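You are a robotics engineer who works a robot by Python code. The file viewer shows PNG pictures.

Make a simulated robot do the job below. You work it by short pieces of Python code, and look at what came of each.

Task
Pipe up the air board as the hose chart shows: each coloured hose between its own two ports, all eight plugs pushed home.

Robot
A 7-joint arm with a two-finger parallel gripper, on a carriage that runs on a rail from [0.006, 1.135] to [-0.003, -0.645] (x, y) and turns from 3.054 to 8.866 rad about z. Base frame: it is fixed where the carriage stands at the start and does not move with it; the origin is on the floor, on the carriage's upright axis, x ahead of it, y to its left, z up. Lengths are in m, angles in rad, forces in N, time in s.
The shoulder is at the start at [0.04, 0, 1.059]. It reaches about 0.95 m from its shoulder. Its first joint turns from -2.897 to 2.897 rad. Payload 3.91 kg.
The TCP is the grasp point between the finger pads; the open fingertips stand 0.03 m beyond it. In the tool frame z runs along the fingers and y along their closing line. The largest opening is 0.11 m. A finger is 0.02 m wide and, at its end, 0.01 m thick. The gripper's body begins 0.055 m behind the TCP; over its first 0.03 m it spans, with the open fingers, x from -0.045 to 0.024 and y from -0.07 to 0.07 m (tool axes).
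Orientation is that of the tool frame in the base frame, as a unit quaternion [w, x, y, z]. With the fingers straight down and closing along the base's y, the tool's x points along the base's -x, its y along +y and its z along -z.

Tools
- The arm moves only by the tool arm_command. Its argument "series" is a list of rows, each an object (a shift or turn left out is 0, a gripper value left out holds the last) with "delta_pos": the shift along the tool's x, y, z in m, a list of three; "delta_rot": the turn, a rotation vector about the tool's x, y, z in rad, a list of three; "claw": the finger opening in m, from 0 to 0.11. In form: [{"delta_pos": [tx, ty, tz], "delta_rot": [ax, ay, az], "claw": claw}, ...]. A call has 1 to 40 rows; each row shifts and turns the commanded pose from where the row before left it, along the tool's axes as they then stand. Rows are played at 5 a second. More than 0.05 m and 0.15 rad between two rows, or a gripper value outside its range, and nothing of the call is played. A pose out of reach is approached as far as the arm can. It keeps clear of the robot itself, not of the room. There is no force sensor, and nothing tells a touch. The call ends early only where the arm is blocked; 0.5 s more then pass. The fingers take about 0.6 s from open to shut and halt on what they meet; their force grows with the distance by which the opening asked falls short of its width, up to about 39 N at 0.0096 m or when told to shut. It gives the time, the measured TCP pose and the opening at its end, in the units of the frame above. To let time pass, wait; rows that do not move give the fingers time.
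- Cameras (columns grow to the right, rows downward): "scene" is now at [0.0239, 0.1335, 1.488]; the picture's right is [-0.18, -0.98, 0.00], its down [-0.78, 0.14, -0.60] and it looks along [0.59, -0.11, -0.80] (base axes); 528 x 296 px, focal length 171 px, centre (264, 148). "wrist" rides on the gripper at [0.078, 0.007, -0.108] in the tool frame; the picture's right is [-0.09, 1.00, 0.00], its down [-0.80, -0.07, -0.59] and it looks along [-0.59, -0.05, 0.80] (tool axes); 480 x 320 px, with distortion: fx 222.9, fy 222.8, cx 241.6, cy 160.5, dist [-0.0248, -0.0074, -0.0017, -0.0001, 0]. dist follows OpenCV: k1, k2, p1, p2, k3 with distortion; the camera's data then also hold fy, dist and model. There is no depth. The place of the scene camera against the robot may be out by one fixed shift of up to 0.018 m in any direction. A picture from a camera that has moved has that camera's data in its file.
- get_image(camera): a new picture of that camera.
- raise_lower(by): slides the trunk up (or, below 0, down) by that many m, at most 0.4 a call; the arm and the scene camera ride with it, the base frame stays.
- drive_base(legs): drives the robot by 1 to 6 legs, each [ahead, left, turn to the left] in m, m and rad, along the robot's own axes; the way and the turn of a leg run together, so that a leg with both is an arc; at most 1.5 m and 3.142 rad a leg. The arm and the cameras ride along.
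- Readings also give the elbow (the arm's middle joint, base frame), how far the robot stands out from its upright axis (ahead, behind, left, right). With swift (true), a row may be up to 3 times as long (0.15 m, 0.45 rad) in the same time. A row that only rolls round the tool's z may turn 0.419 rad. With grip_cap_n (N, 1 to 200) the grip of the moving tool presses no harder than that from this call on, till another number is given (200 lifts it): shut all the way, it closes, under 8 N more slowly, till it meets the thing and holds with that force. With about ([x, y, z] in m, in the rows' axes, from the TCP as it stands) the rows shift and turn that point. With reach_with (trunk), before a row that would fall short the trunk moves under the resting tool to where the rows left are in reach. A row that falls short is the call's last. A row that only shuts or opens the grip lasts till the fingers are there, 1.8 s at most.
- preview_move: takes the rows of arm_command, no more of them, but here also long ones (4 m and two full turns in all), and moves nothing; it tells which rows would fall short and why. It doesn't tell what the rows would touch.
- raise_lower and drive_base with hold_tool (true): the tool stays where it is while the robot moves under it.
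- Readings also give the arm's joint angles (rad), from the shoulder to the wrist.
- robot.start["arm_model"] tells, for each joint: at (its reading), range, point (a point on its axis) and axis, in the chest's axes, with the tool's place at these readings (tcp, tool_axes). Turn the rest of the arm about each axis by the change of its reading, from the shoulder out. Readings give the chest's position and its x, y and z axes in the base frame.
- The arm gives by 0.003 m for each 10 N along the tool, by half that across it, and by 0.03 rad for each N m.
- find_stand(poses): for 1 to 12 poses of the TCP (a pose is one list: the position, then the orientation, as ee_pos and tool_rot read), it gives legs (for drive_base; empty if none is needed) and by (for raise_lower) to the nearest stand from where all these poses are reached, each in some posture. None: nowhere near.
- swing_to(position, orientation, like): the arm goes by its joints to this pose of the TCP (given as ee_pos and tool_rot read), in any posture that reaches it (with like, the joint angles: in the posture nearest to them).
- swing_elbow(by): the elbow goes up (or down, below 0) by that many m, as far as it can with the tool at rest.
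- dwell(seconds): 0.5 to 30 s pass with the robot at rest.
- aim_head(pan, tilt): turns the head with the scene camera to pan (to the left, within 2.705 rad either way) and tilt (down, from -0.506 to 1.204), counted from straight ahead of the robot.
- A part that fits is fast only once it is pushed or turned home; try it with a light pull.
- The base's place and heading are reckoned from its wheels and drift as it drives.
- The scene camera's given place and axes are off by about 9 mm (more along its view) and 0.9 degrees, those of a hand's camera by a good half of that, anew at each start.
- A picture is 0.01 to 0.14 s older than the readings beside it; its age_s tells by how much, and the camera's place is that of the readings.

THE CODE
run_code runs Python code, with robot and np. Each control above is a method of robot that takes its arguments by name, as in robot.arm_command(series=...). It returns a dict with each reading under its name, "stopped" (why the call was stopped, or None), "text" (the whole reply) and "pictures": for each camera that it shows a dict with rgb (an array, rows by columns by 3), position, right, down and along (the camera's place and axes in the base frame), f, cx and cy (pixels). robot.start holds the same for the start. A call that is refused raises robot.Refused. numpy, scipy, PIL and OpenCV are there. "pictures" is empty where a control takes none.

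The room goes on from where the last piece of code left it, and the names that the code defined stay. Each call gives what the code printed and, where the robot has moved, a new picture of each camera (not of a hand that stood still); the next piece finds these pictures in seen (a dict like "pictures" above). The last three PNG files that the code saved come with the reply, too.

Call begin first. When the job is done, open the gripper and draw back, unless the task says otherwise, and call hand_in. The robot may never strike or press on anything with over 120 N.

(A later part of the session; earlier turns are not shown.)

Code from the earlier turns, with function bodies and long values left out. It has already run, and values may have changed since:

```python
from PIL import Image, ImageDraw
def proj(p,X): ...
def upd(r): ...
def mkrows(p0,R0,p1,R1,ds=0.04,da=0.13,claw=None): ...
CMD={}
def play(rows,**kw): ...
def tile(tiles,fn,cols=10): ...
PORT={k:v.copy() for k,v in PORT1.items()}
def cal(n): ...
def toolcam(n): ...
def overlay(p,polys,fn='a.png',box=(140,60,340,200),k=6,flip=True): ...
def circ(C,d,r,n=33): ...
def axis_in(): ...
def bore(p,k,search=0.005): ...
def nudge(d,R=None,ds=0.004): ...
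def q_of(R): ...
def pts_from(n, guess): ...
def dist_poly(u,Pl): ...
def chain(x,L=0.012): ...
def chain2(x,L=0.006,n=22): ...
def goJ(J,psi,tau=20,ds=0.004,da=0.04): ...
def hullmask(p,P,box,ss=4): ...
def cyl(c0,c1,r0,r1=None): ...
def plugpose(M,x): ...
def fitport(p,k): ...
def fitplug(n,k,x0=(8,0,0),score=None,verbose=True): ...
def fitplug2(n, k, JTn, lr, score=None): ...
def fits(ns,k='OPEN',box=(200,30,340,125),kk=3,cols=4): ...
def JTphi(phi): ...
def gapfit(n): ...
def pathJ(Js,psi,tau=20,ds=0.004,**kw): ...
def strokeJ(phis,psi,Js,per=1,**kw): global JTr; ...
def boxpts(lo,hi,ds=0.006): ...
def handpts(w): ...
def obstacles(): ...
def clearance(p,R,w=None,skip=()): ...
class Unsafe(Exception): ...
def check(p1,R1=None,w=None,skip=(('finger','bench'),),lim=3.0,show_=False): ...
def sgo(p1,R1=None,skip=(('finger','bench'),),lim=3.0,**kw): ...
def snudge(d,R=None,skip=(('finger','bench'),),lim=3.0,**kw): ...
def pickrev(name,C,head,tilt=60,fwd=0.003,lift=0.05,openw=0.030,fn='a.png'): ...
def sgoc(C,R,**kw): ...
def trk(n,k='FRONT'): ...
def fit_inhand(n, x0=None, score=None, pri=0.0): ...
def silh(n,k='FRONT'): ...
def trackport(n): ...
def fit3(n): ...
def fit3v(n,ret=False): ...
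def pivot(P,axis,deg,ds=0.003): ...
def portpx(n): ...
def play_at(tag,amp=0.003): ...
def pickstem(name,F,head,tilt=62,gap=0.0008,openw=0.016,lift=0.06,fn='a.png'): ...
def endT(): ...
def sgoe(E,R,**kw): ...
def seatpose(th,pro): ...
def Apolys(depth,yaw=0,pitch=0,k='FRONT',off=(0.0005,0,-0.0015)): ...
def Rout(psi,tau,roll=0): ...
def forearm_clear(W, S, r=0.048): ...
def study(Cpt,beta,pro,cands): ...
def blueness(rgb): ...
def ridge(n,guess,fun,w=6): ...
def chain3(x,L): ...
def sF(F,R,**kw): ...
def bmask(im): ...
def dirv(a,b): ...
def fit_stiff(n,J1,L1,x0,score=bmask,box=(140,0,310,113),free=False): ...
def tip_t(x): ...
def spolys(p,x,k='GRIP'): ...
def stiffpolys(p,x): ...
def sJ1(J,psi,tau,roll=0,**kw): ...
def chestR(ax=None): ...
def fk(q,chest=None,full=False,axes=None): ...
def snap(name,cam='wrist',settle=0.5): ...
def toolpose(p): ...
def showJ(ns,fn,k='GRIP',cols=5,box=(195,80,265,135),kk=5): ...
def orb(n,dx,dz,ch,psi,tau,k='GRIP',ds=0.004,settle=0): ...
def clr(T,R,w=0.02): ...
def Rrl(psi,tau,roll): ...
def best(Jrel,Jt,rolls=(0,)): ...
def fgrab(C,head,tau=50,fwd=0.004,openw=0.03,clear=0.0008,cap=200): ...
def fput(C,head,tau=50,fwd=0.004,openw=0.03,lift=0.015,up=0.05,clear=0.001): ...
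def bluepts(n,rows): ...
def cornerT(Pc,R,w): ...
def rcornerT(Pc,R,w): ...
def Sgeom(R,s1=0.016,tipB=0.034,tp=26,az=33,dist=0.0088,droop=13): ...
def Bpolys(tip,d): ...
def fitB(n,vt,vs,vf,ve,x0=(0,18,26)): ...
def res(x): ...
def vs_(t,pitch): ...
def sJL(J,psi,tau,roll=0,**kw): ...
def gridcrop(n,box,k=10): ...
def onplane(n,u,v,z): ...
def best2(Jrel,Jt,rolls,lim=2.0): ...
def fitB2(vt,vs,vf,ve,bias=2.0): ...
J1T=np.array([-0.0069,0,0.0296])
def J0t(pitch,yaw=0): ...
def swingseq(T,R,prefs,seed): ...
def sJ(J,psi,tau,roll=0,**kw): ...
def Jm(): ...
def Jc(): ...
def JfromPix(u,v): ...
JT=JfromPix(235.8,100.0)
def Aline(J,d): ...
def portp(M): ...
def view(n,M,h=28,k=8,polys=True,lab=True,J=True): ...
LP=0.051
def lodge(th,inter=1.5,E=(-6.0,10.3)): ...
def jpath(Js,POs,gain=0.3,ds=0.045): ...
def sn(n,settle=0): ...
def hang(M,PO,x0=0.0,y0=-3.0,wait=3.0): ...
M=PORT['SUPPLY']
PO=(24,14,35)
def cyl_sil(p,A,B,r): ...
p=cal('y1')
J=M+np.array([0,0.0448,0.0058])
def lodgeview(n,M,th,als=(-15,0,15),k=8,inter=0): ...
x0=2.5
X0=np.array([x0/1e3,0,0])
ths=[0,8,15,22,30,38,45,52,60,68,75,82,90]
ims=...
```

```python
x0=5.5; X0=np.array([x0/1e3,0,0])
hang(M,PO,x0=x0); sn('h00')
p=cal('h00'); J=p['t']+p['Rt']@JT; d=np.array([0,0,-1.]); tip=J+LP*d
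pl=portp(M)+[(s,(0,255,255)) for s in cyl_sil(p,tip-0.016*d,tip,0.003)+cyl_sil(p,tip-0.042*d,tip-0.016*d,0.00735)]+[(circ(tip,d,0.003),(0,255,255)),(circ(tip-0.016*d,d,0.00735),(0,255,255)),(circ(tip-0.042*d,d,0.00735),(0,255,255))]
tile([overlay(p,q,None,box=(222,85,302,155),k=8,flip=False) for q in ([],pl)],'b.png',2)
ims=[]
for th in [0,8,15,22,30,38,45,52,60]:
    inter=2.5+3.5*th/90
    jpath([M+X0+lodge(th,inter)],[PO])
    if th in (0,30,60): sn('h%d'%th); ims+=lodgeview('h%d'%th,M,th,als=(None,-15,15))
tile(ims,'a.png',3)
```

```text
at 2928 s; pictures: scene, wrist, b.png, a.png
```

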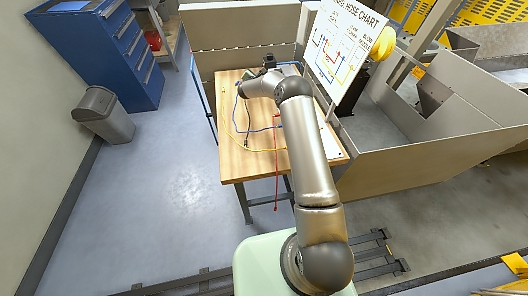

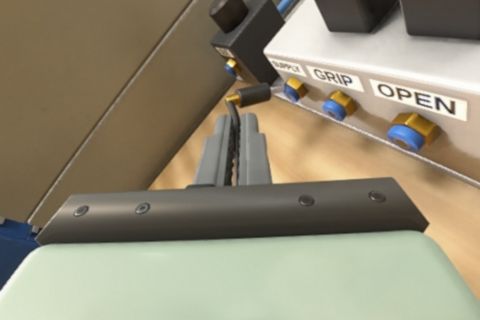

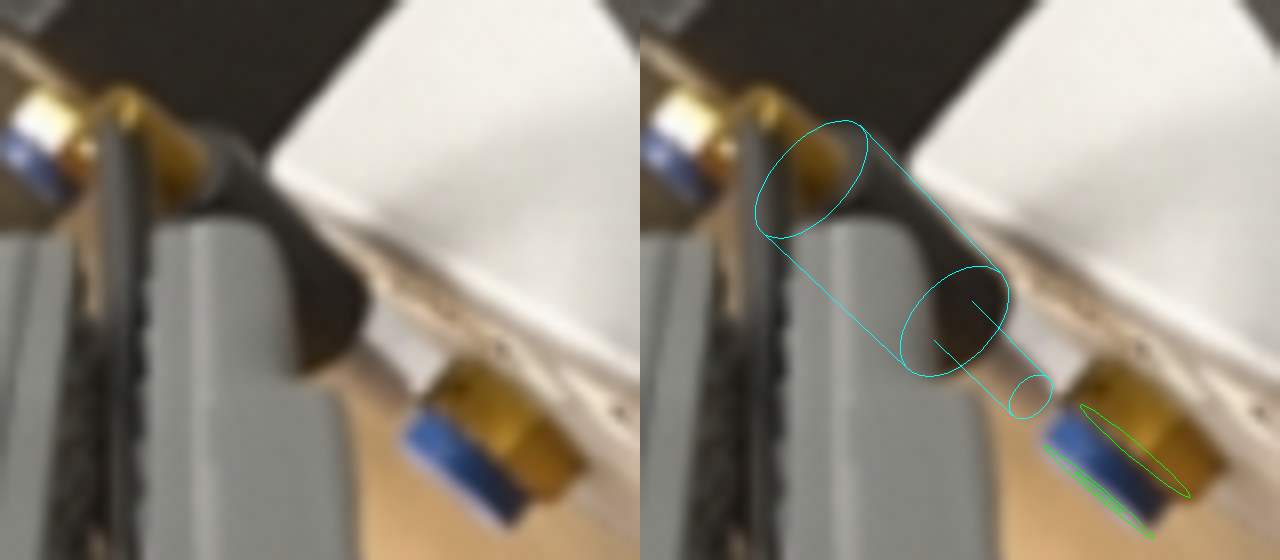

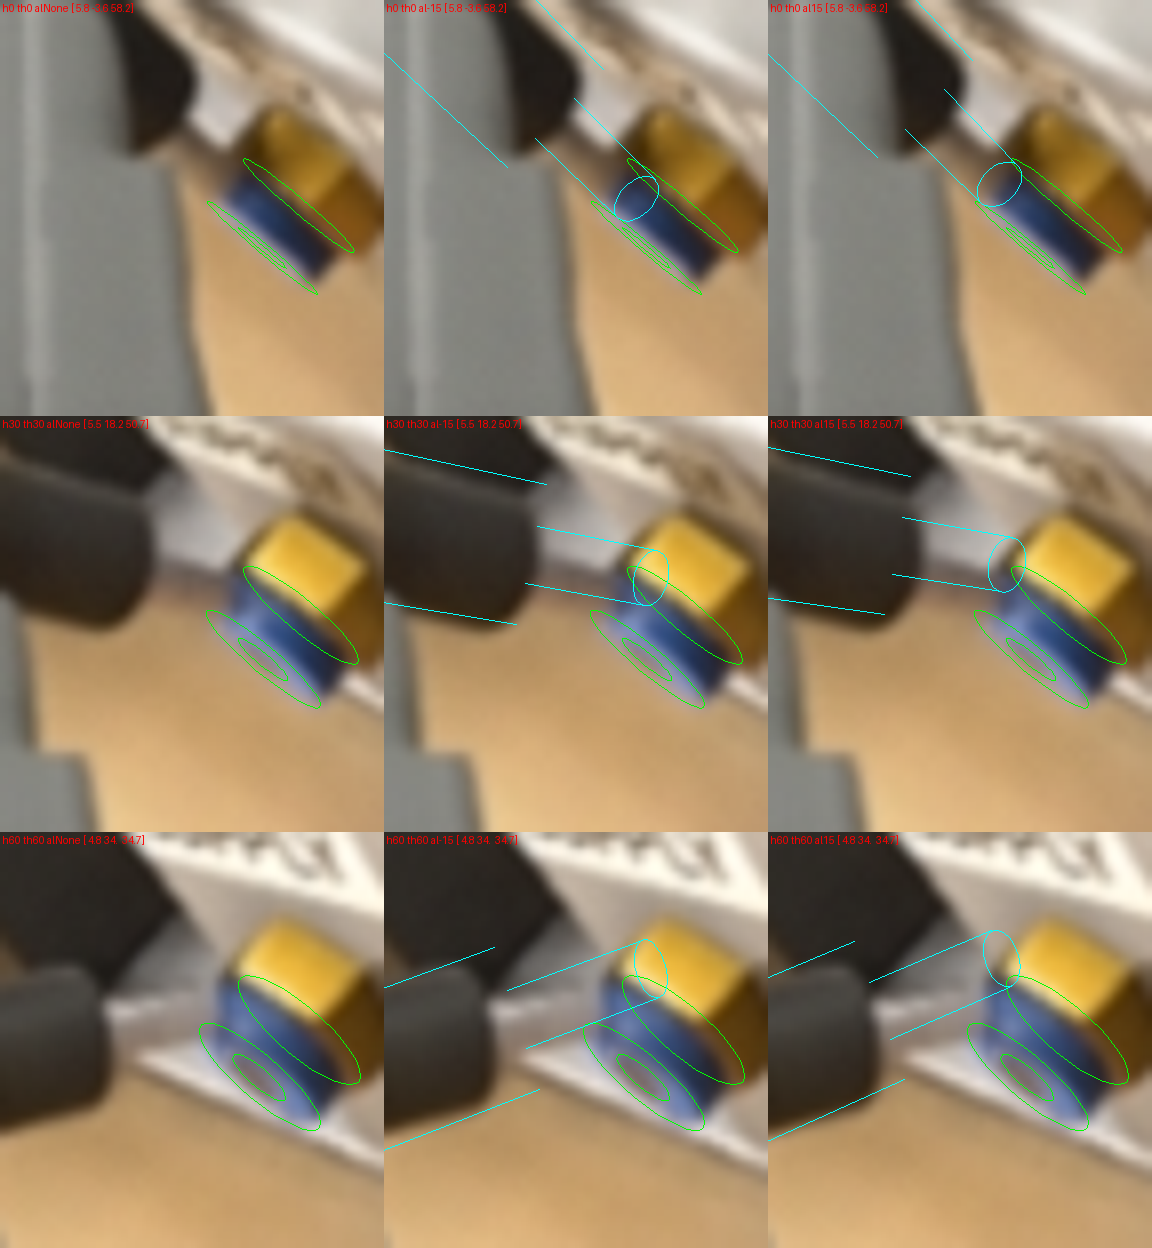

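```python
def edge(th,inter=2.5,c=1.0):
    t=np.radians(th); u=np.array([np.sin(t),np.cos(t)]); w=np.array([np.cos(t),-np.sin(t)])
    J=np.array([0,8.5])+c*w+(LP*1000-inter)*u; return np.array([0,J[0],J[1]])/1000
def edgeview(n,M,th,k=8,c=1.0,model=True,box=(-36,-30,14,22)):
    p=cal(n); J=M+edge(th,0,c); tip=M+edge(th,LP*1000,c); uv=proj(p,M)[0].round().astype(int); pl=[]
    if model:
        d=(tip-J)/np.linalg.norm(tip-J)
        pl=portp(M)+[(s,(0,255,255)) for s in cyl_sil(p,tip-0.016*d,tip,0.003)+cyl_sil(p,tip-0.042*d,tip-0.016*d,0.00735)]+[(circ(tip,d,0.003),(0,255,255))]
    im=overlay(p,pl,None,box=(uv[0]+box[0],uv[1]+box[1],uv[0]+box[2],uv[1]+box[3]),k=k,flip=False); ImageDraw.Draw(im).text((2,2),'%s th%d %s'%(n,th,((p['t']+p['Rt']@JT-M)*1000).round(1)),fill=(255,0,0)); return im
jpath([M+[0.004,0.045,0.045]],[PO],ds=0.012)
x0=3.7; X0=np.array([x0/1e3,0,0])
hang(M,PO,x0=x0,y0=1.0,wait=4); sn('e00'); ims=[edgeview('e00',M,0)]
for th in [0,10,20,30,40,50,60,70,80,90]:
    jpath([M+X0+edge(th,3.0+0.5*th/90)],[PO])
    if th in (0,30,50,70,90): sn('e%d'%th); ims.append(edgeview('e%d'%th,M,th))
tile(ims,'a.png',3)
```

```text
at 2946 s; pictures: scene, wrist, a.png
```

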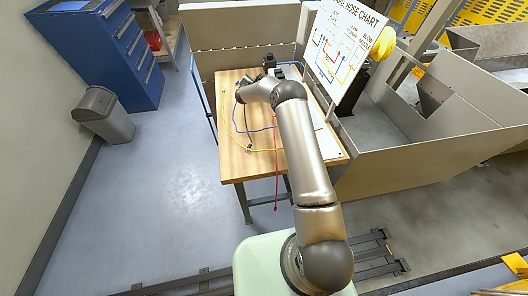

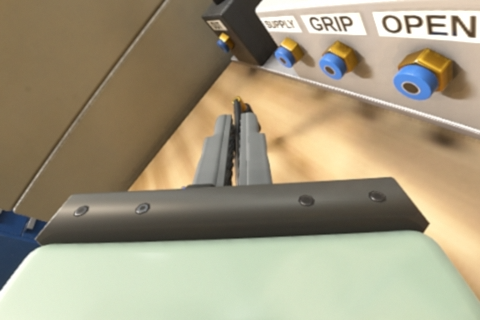

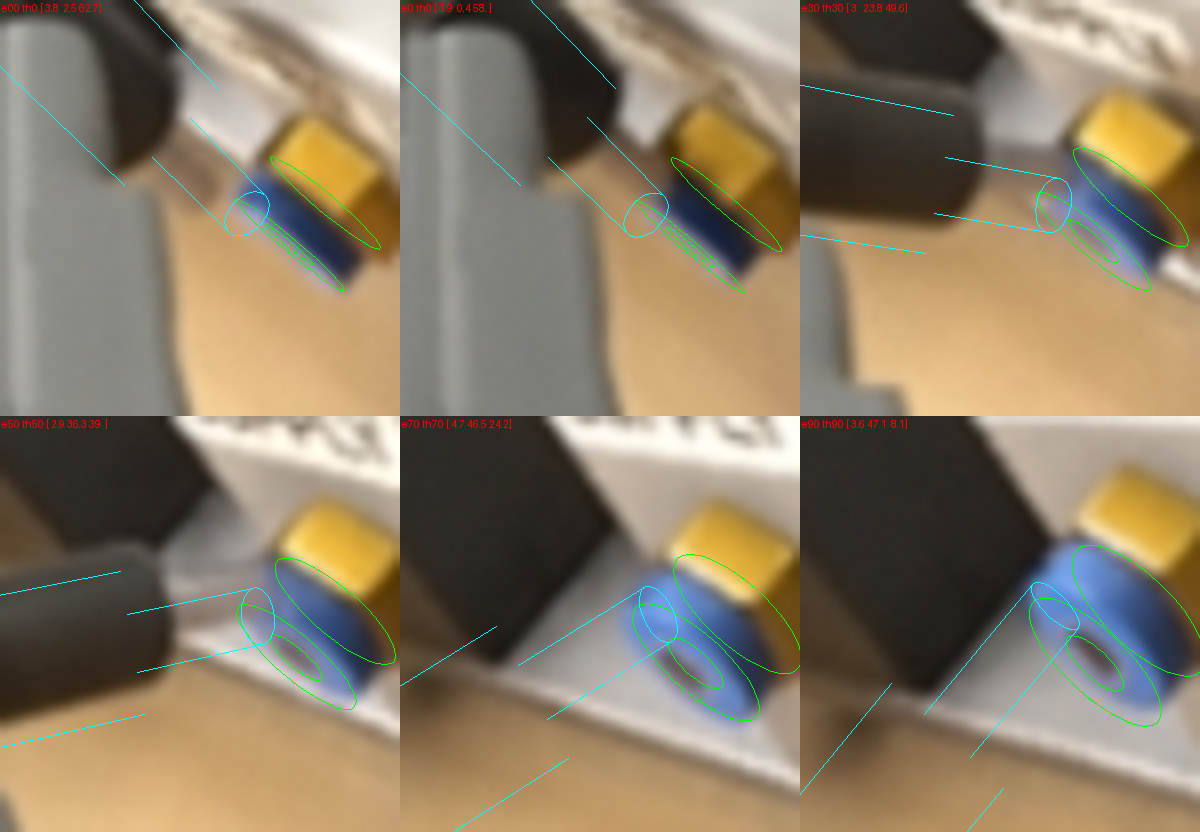

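```python
def settleJ(J,PO,tol=0.5,n=5,g=0.7):
    R1=Rout(*PO)
    for i in range(n):
        e=np.array(J)-Jm()
        if np.abs(e).max()<tol/1000: break
        nudge(g*e)
    return ((Jm()-np.array(J))*1000).round(1),i
def jrel(d):
    d=np.array(d); c=clearance(CMD['p']+d,CMD['R'])[0]
    if c[0]<1.5: raise Unsafe(str(c))
    if not nudge(d,ds=0.045): raise Unsafe('stopped')
OFF=np.array([0.003,0.0017,0])
hang(M,PO,x0=3.0,y0=2.8,wait=0.5)
print(settleJ(M+OFF+edge(0,-1.2),PO)); upd(robot.dwell(seconds=3)); sn('e00'); ims=[edgeview('e00',M,0)]
prevJ=edge(0,-1.2)
for th in [0,10,20,30,40,50,60,70,80,90]:
    Jn=edge(th,3.0+0.5*th/90); jrel(Jn-prevJ); prevJ=Jn
    if th in (0,30,50,70,90): sn('e%d'%th); ims.append(edgeview('e%d'%th,M,th))
    print(th,((Jm()-M-OFF-Jn)*1000).round(1))
tile(ims,'a.png',3)
```

```text
(array([ 0.2,  1.5, -0.2]), 4)
0 [-0.2  0.  -0.5]
10 [-0.8 -1.1  1. ]
20 [-0.3 -0.   0.6]
30 [-0.3  0.5  0.2]
40 [-0.1  0.2 -0.7]
50 [-0.2  1.1  1.1]
60 [ 0.9 -0.2  0.4]
70 [ 0.   0.6 -0.5]
80 [-0.4  0.4 -0.1]
90 [-0.6  1.3 -0.1]
at 2974 s; pictures: scene, wrist, a.png
```

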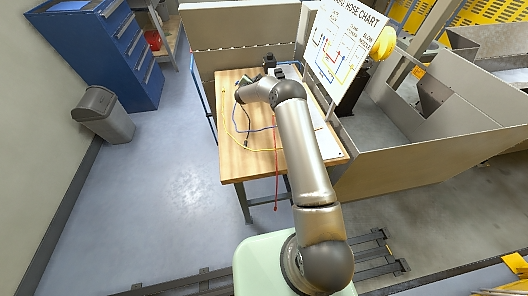

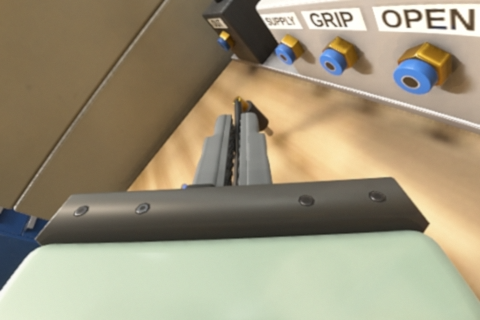

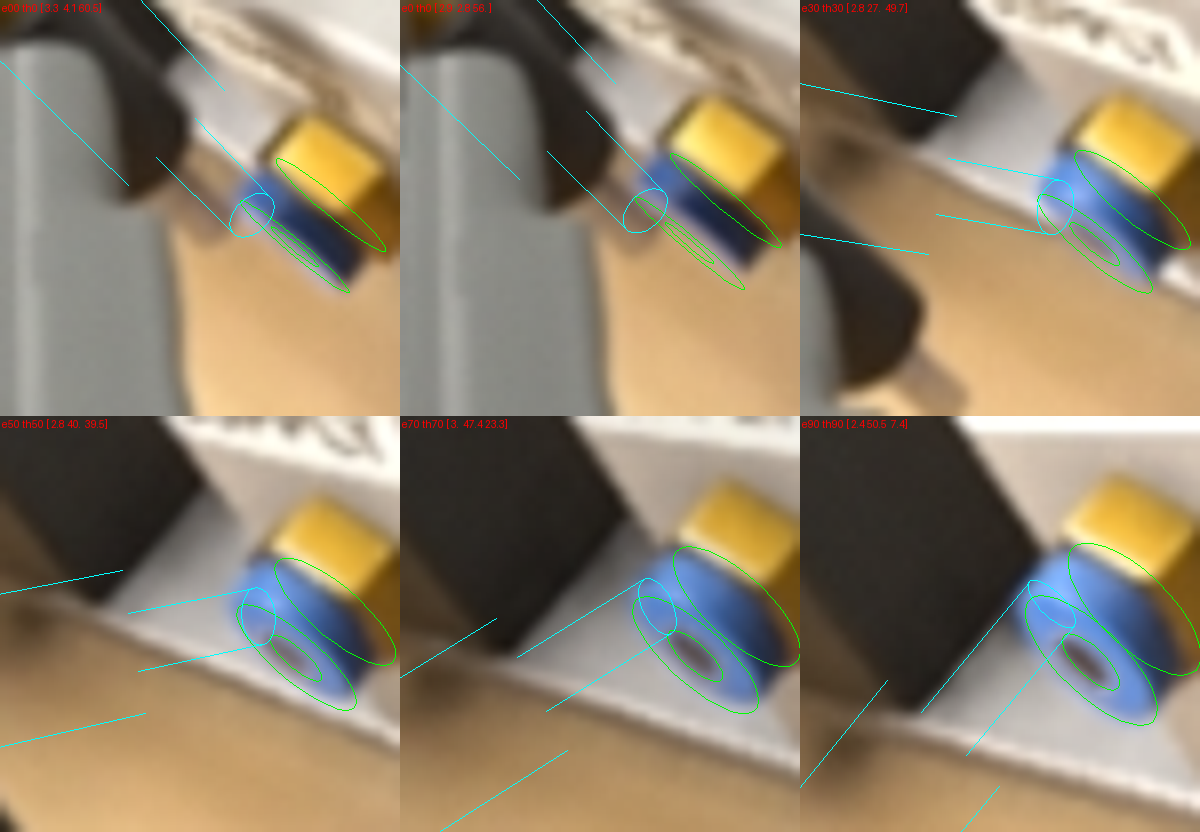

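```python
import cv2
hang(M,PO,x0=3.0,y0=1.0,wait=0.5); nudge([0,0,0.003])
def shift(a,b,uv,h=14):
    A=cv2.cvtColor(a,cv2.COLOR_RGB2GRAY).astype(np.float32); B=cv2.cvtColor(b,cv2.COLOR_RGB2GRAY).astype(np.float32)
    u,v=int(uv[0]),int(uv[1]); T=A[v-h:v+h,u-h:u+h]; W=np.array([[1,0,u-h],[0,1,v-h]],np.float32)
    cc,W=cv2.findTransformECC(T,B,W,cv2.MOTION_TRANSLATION,(3,60,1e-5),None,3); return W[:,2]-[u-h,v-h]
snap('r0'); p0=cal('r0'); G=M+[-0.004,-0.008,-0.004]; uv0=proj(p0,G)[0]; print(uv0, 'mm/px',np.linalg.norm(G-p0['position'])/0.2229)
for i in range(8):
    d=np.array([0,0,0.002]); nudge(d); nudge(-d); snap('r1'); p1=cal('r1')
    print(i,'img',shift(p0['rgb'],p1['rgb'],uv0,11).round(2),'pred',(proj(p1,G)[0]-uv0).round(2),'J',((Jm()-Jc())*1000).round(1))
```

```text
[291.0811 139.6924] mm/px 0.9955293686367951
0 img [ 1.04 -0.47] pred [ 0.38 -0.88] J [ 0.3  1.1 -1.2]
1 img [ 1.13 -0.21] pred [1.23 0.07] J [0.7 1.  0.2]
2 img [ 1.04 -0.32] pred [ 0.24 -0.36] J [ 1.4  0.4 -2. ]
3 img [ 0.79 -0.48] pred [ 0.31 -0.88] J [ 0.4  0.9 -1.3]
4 img [ 1.93 -0.87] pred [ 1.71 -1.01] J [ 0.7  2.  -0.3]
5 img [ 0.81 -0.33] pred [ 0.67 -1.26] J [ 0.2  1.5 -1.1]
6 img [1.16 0.26] pred [0.65 0.17] J [ 0.4  0.5 -0. ]
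7 img [1.13 0.21] pred [ 0.2  -0.35] J [ 0.4  0.5 -0.9]
at 3000 s; pictures: scene, wrist
```

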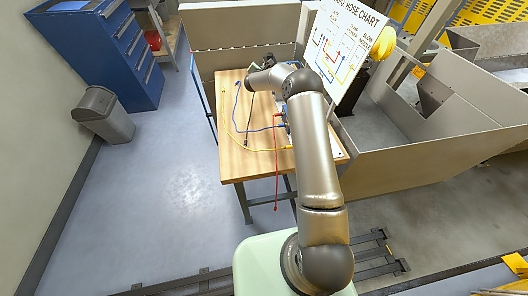

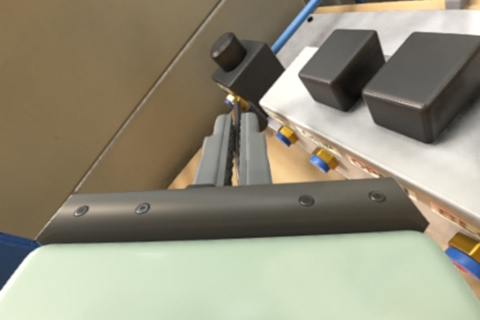

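```python
def jrows(ds_):
    rows=[];p,R=CMD['p'].copy(),CMD['R']
    for d in ds_:
        c=clearance(p+d,R)[0]
        if c[0]<1.5: raise Unsafe(str(c))
        rows+=mkrows(p,R,p+d,R,0.045,0.14); p=p+d
    if not play(rows): raise Unsafe('stopped')
    CMD['p']=p
def arc(Js): jrows([b-a for a,b in zip(Js[:-1],Js[1:])])
OFF=np.array([0.003,0.0002,0])
def trial(tag,OFF,c=0,inter=3.0,wait=3):
    hang(M,PO,x0=OFF[0]*1000,y0=OFF[1]*1000+c,wait=0.5)
    s=edge(0,-1.5,c); nudge(0.7*(M+OFF+s-Jm())); upd(robot.dwell(seconds=wait)); sn(tag+'a'); ims=[edgeview(tag+'a',M,0,c=c)]
    arc([s,edge(0,inter,c)]); sn(tag+'b'); ims.append(edgeview(tag+'b',M,0,c=c))
    for a,b in ((0,20),(20,40),(40,60),(60,80)):
        arc([edge(th,inter,c) for th in range(a,b+1,10)]); sn(tag+str(b)); ims.append(edgeview(tag+str(b),M,b,c=c))
    return ims
tile(trial('f',OFF),'a.png',3)
```

```text
at 3016 s; pictures: scene, wrist, a.png
```

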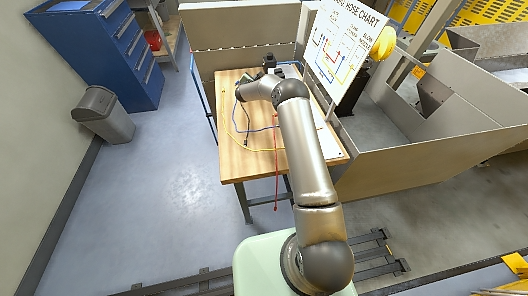

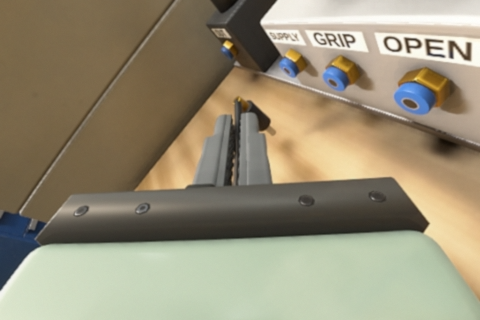

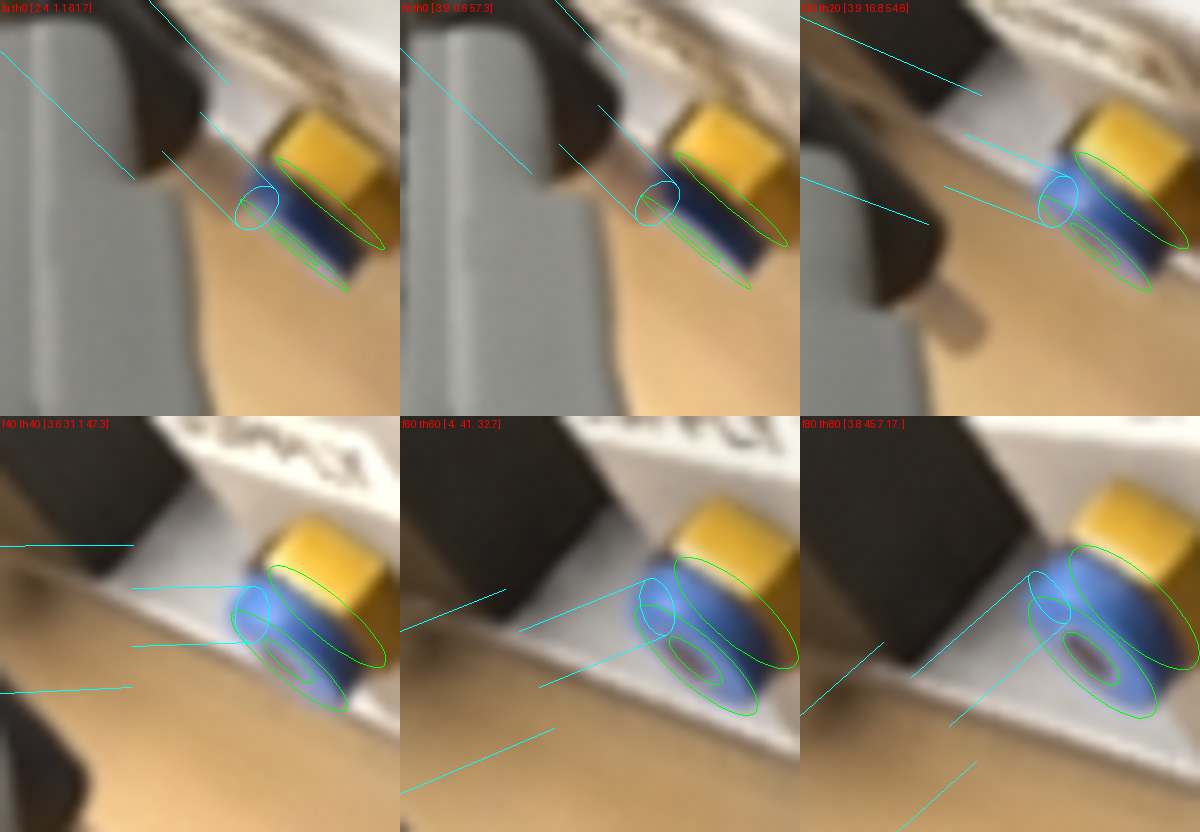

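```python
def trial(tag,OFF,c=0,inter=3.0,wait=3,segs=((0,10),(10,30),(30,50),(50,80))):
    hang(M,PO,x0=OFF[0]*1000,y0=OFF[1]*1000+c,wait=0.5)
    s=edge(0,-0.5,c); nudge(0.7*(M+OFF+s-Jm())); upd(robot.dwell(seconds=wait)); sn(tag+'a'); ims=[edgeview(tag+'a',M,0,c=c)]
    arc([s,edge(0,inter,c)]); sn(tag+'b'); ims.append(edgeview(tag+'b',M,0,c=c))
    for a,b in segs:
        arc([edge(th,inter,c) for th in range(a,b+1,10)]); sn(tag+str(b)); ims.append(edgeview(tag+str(b),M,b,c=c))
    return ims
tile(trial('g',np.array([0.003,-0.0003,0]),inter=6.0),'a.png',3)
```

```text
at 3032 s; pictures: scene, wrist, a.png
```

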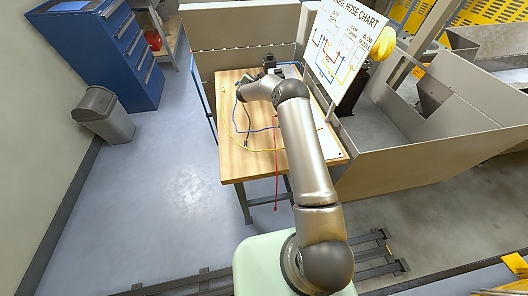

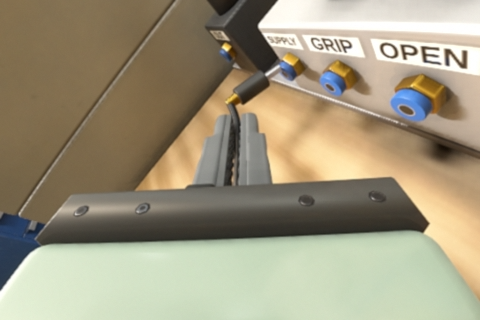

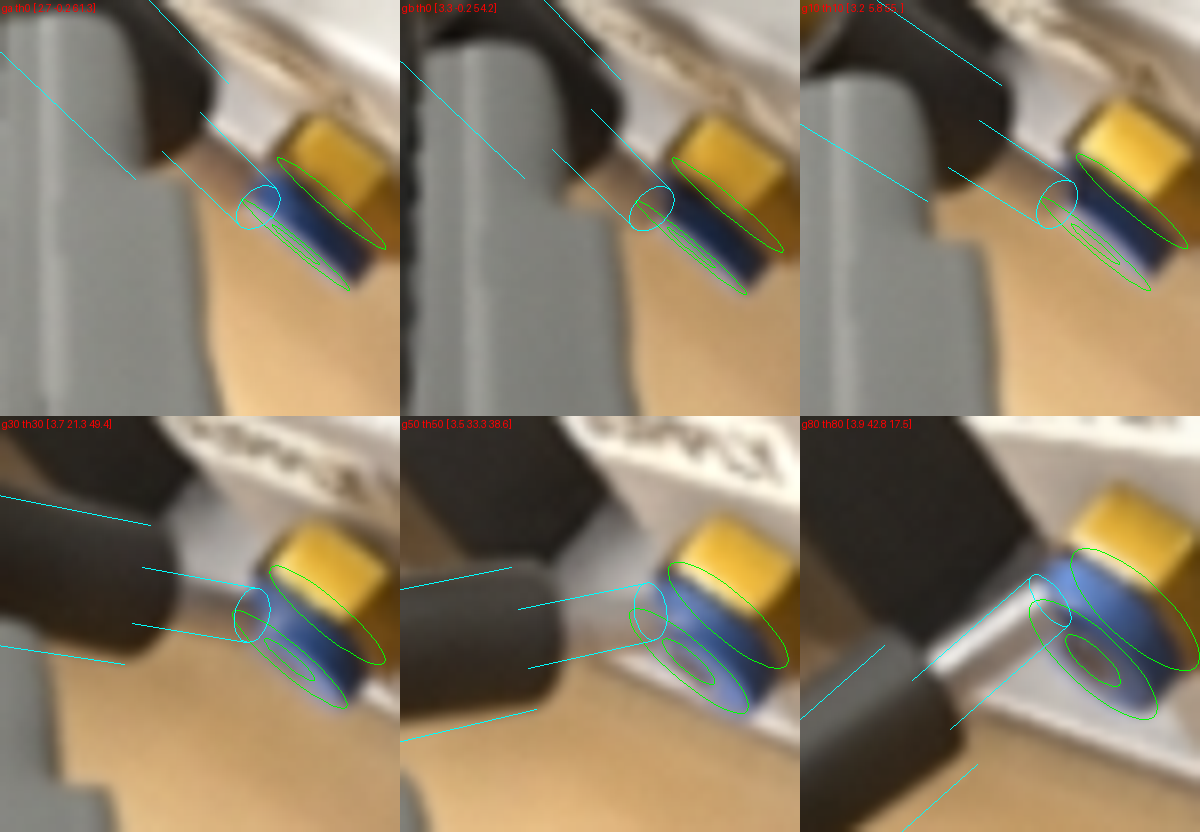

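```python
arc([edge(80,6,0),edge(90,5,0)]); sn('g90')
p=cal('g90'); J=p['t']+p['Rt']@JT
pl=[(np.array([J,J+[0,0.006,0]]),(255,0,0))]+[(np.array([J+[0,i/1000,0]]),(0,255,0)) for i in (0,2,4,6)]+[(np.array([p['t']+p['Rt']@J1T,J]),(255,0,0))]
tile([overlay(p,pl,None,box=(215,80,265,125),k=14,flip=False),edgeview('g90',M,90,k=12,c=0)],'a.png',2)
print(((Jm()-M)*1000).round(1),((Jc()-M)*1000).round(1))
```

```text
[ 3.4 44.7  7.7] [ 3.  45.7  9.5]
at 3033 s; pictures: scene, wrist, a.png
```

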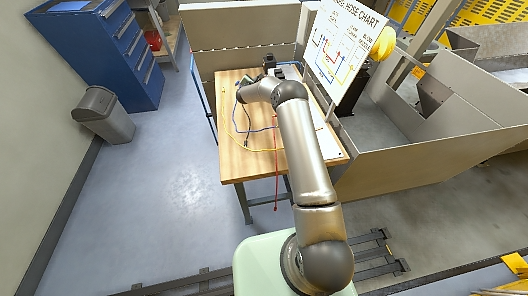

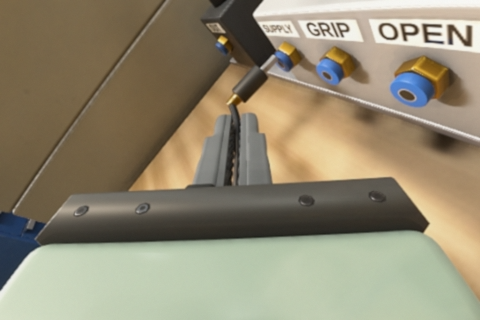

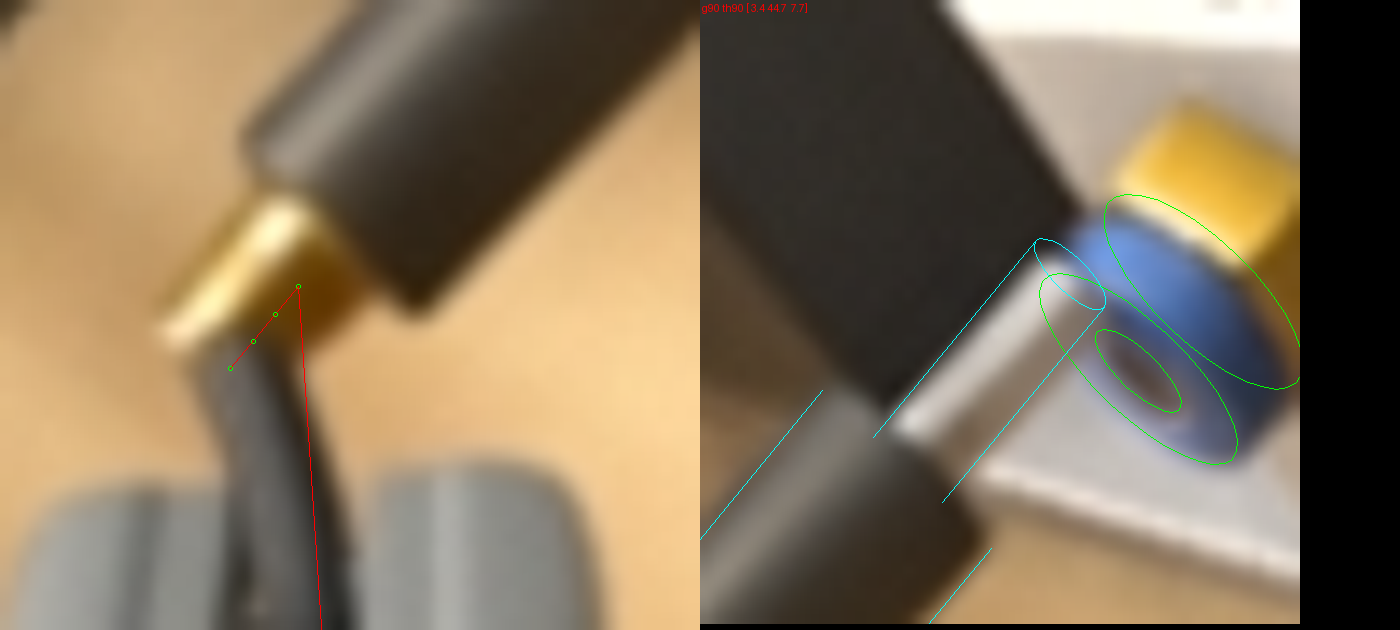

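```python
W=[np.array([0,y,z])/1000 for y,z in ((45.2,8.5),(48.5,6),(48.3,-5),(46.5,-18.5))]
arc(W); sn('g100')
def Jview(n,M,k=10):
    p=cal(n); uv=proj(p,M)[0]; uj=proj(p,p['t']+p['Rt']@JT)[0]; c=((uv+uj)/2).round().astype(int)
    im=overlay(p,portp(M)[:2]+[(np.array([p['t']+p['Rt']@JT]),(255,0,0))],None,box=(c[0]-40,c[1]-42,c[0]+40,c[1]+42),k=k,flip=False)
    ImageDraw.Draw(im).text((2,2),'%s %s'%(n,((p['t']+p['Rt']@JT-M)*1000).round(1)),fill=(255,0,0)); return im
Jview('g100',M).save('a.png')
```

```text
at 3035 s; pictures: scene, wrist, a.png
```

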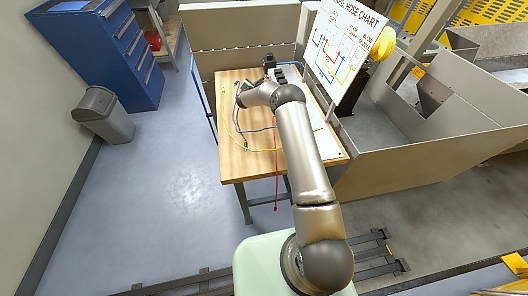

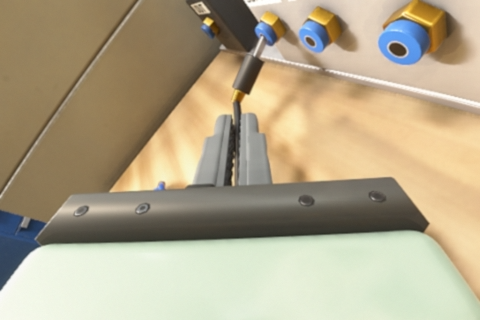

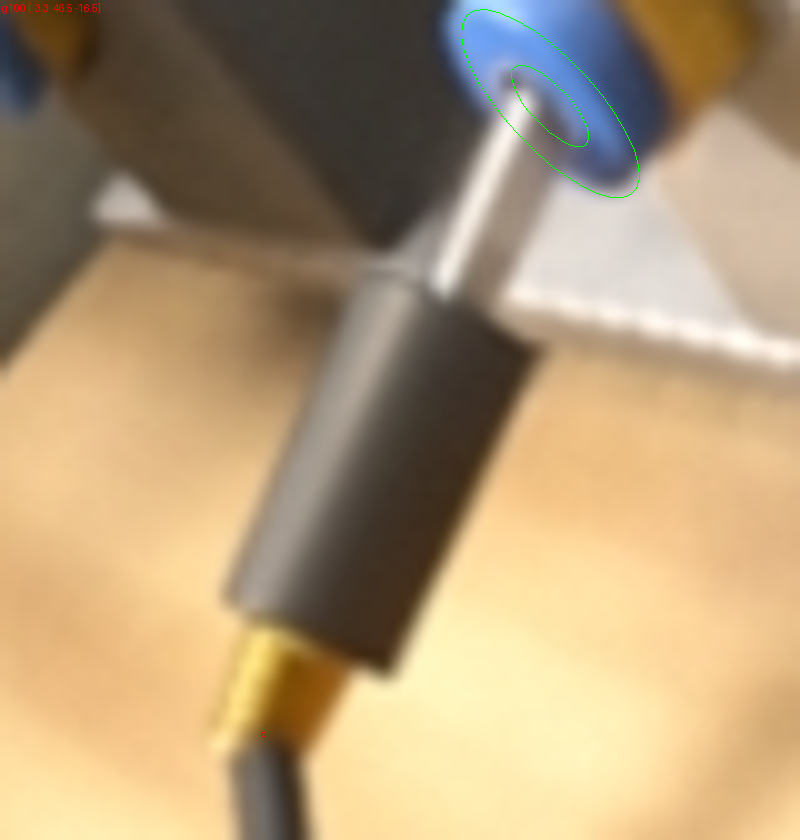

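```python
def depthview(n,M,k=9,box=(-62,-16,14,62)):
    p=cal(n); X,s_=bore(p,'SUPPLY' if M is PORT['SUPPLY'] else 'OUT'); a=axis_in()
    if s_<0.6: X=M
    X=M
    o=p['position']; nn=np.cross(a,M-o); nn/=np.linalg.norm(nn); pl=portp(X)[:2]
    for dep in range(0,17,2):
        c=X-a*(0.016-dep/1000)
        for sg in (1,-1): pl.append((np.array([c+sg*nn*0.0075,c+sg*nn*(0.011 if dep%4==0 else 0.009)]),(255,0,0) if dep%4==0 else (255,160,0)))
    pl+=[(np.array([X+sg*nn*0.00735-a*0.016,X+sg*nn*0.00735-a*0.040]),(0,255,255)) for sg in (1,-1)]
    pl.append((np.array([p['t']+p['Rt']@JT]),(255,0,0)))
    uv=proj(p,M)[0].round().astype(int)
    im=overlay(p,pl,None,box=(uv[0]+box[0],uv[1]+box[1],uv[0]+box[2],uv[1]+box[3]),k=k,flip=False)
    ImageDraw.Draw(im).text((2,2),'%s %s'%(n,((p['t']+p['Rt']@JT-M)*1000).round(1)),fill=(255,0,0)); return im
print(((Jc()-M)*1000).round(1))
def toJ(Js):
    P=[Jc()]+[M+np.array(j)/1000 for j in Js]; arc(P)
toJ([(3,46,-10),(3,44.5,-3),(3,43,0)]); sn('d1')
toJ([(3,39,0)]); sn('d2')
tile([depthview(n,M) for n in ('d1','d2')],'a.png',2)
```

```text
[  3.   47.  -17.5]
at 3036 s; pictures: scene, wrist, a.png
```

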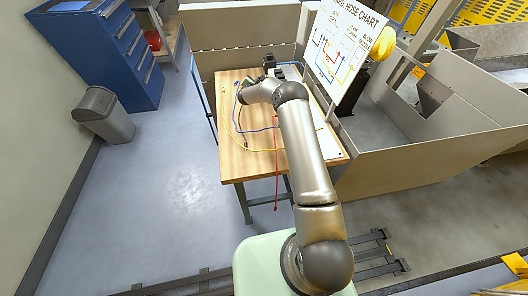

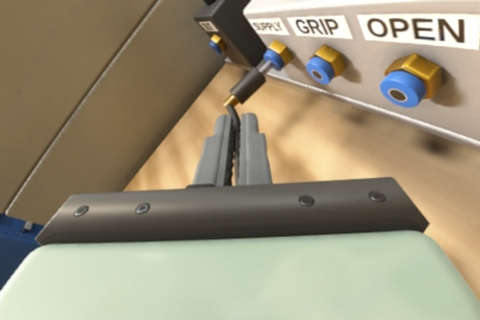

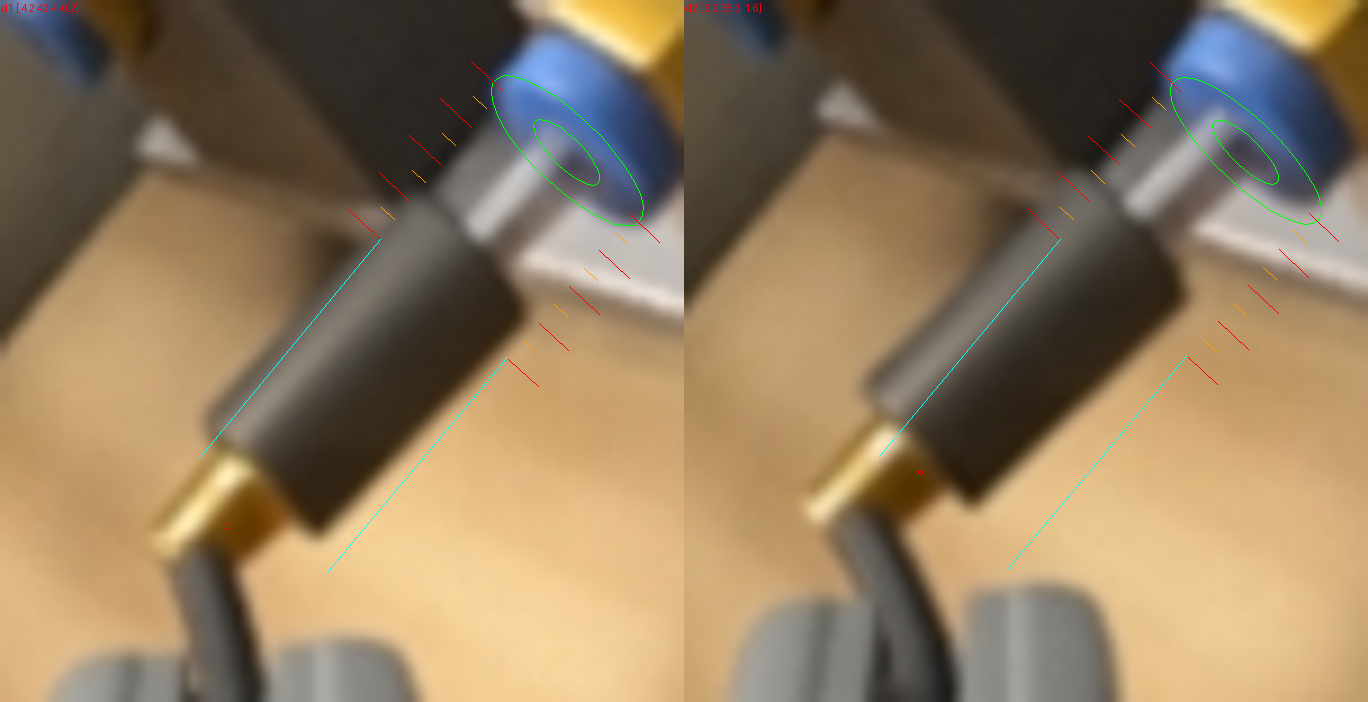

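```python
toJ([(3,39,-4.5)]); sn('d3')
toJ([(3,36,-6)]); sn('d4')
tile([depthview(n,M) for n in ('d3','d4')],'a.png',2)
```

```text
at 3037 s; pictures: scene, wrist, a.png
```

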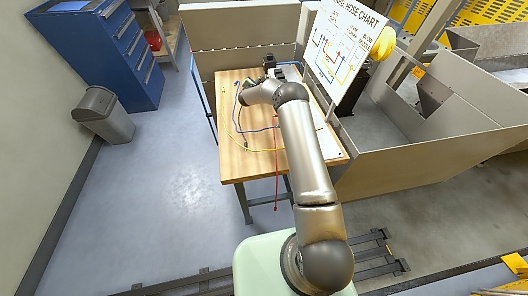

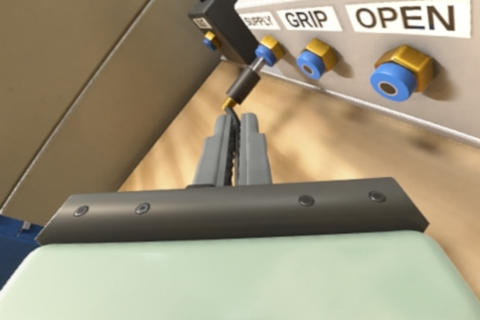

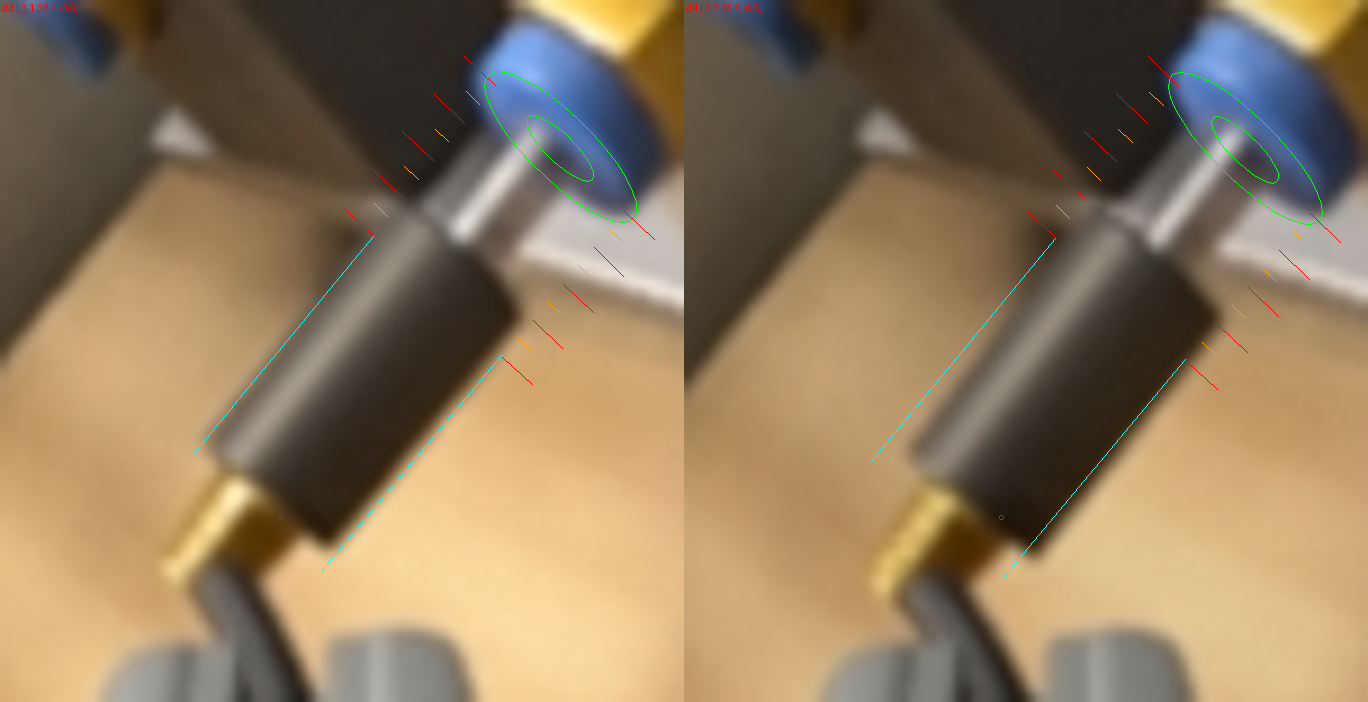

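```python
def circ_pts(c,r,n=8,turns=2): return [(c[0]+r*np.cos(t),c[1],c[2]+r*np.sin(t)) for t in np.arange(0,2*np.pi*turns,2*np.pi/n)]+[c]
toJ(circ_pts((2,36,-4),4.5)); sn('d5')
toJ(circ_pts((1,32,-4),4.5)); sn('d6')
tile([depthview(n,M) for n in ('d5','d6')],'a.png',2)
```

```text
at 3045 s; pictures: scene, wrist, a.png
```

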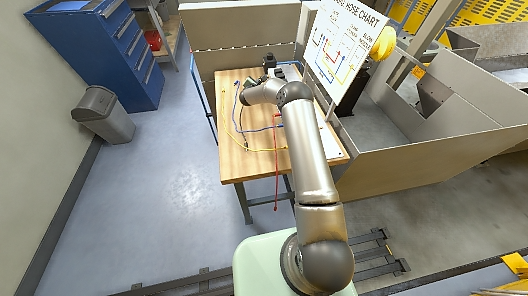

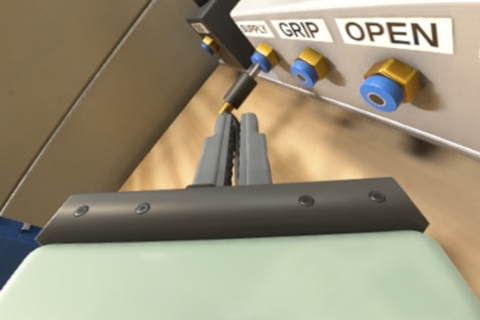

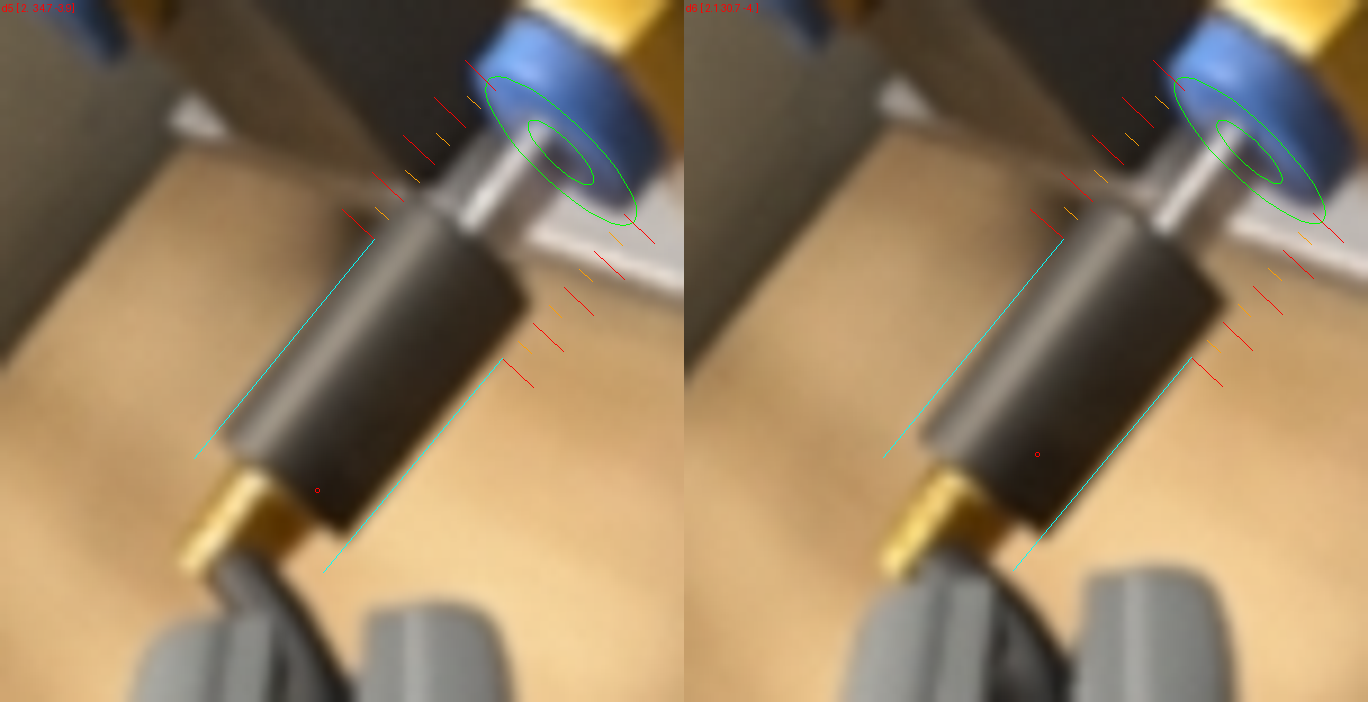

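```python
toJ([(2,37,-4),(2,37,-10),(2,36,-15)]); sn('d7')
toJ([(2,36,-12),(2,36,-9),(2,36,-6),(2,36,-3)]); sn('d8')
tile([depthview(n,M) for n in ('d7','d8')],'a.png',2)
```

```text
at 3047 s; pictures: scene, wrist, a.png
```

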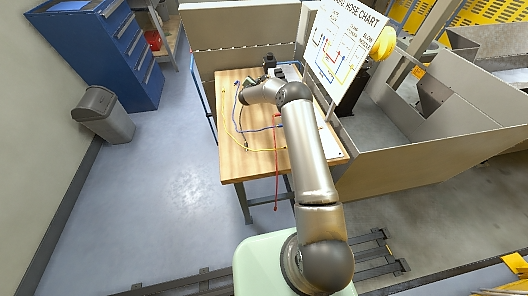

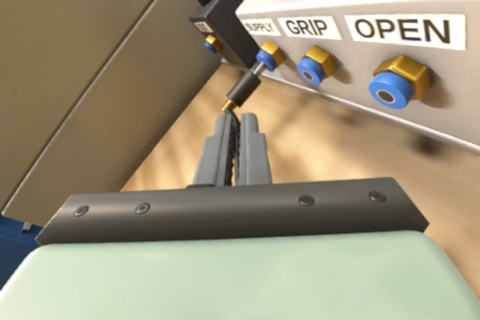

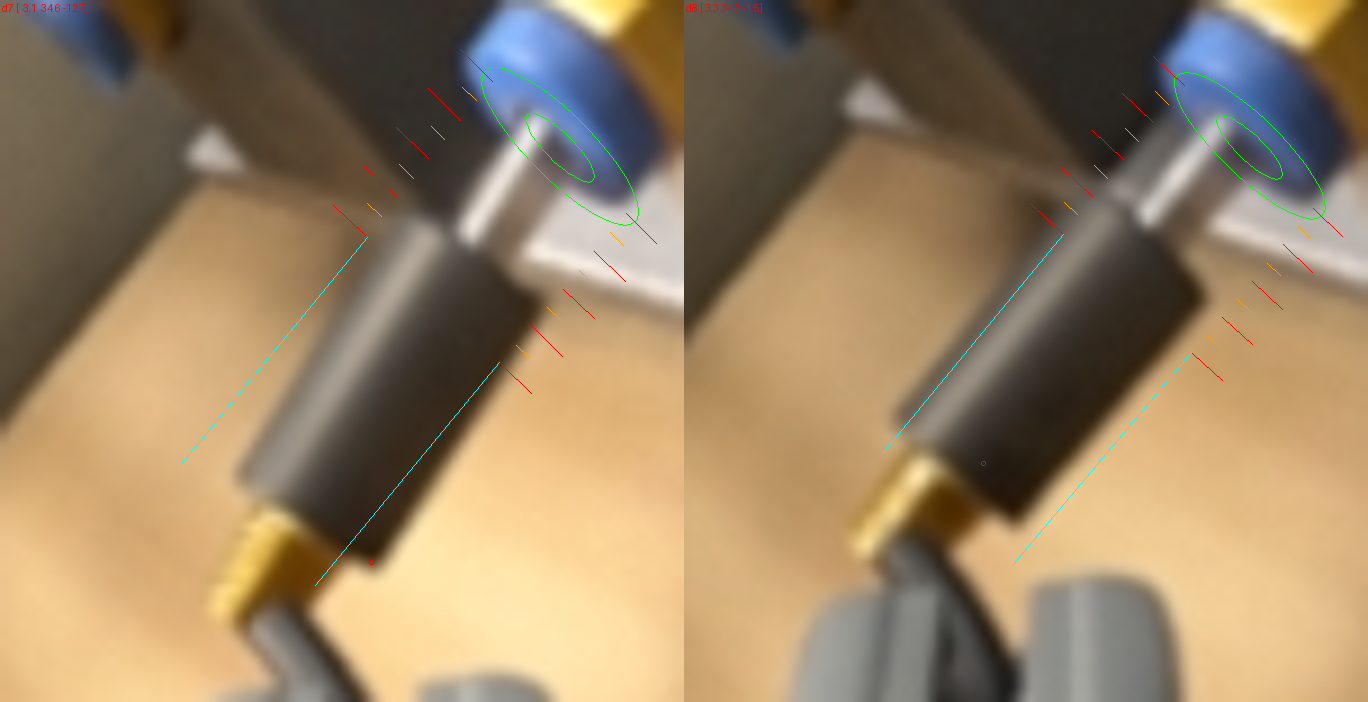

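```python
toJ([(2,38,-8),(2,39,-14),(2,39,-19)]); sn('d9')
toJ([(2,44,-19)]); sn('d10')
tile([depthview(n,M,box=(-56,-16,20,72),k=8) for n in ('d9','d10')],'a.png',2)
```

```text
at 3048 s; pictures: scene, wrist, a.png
```

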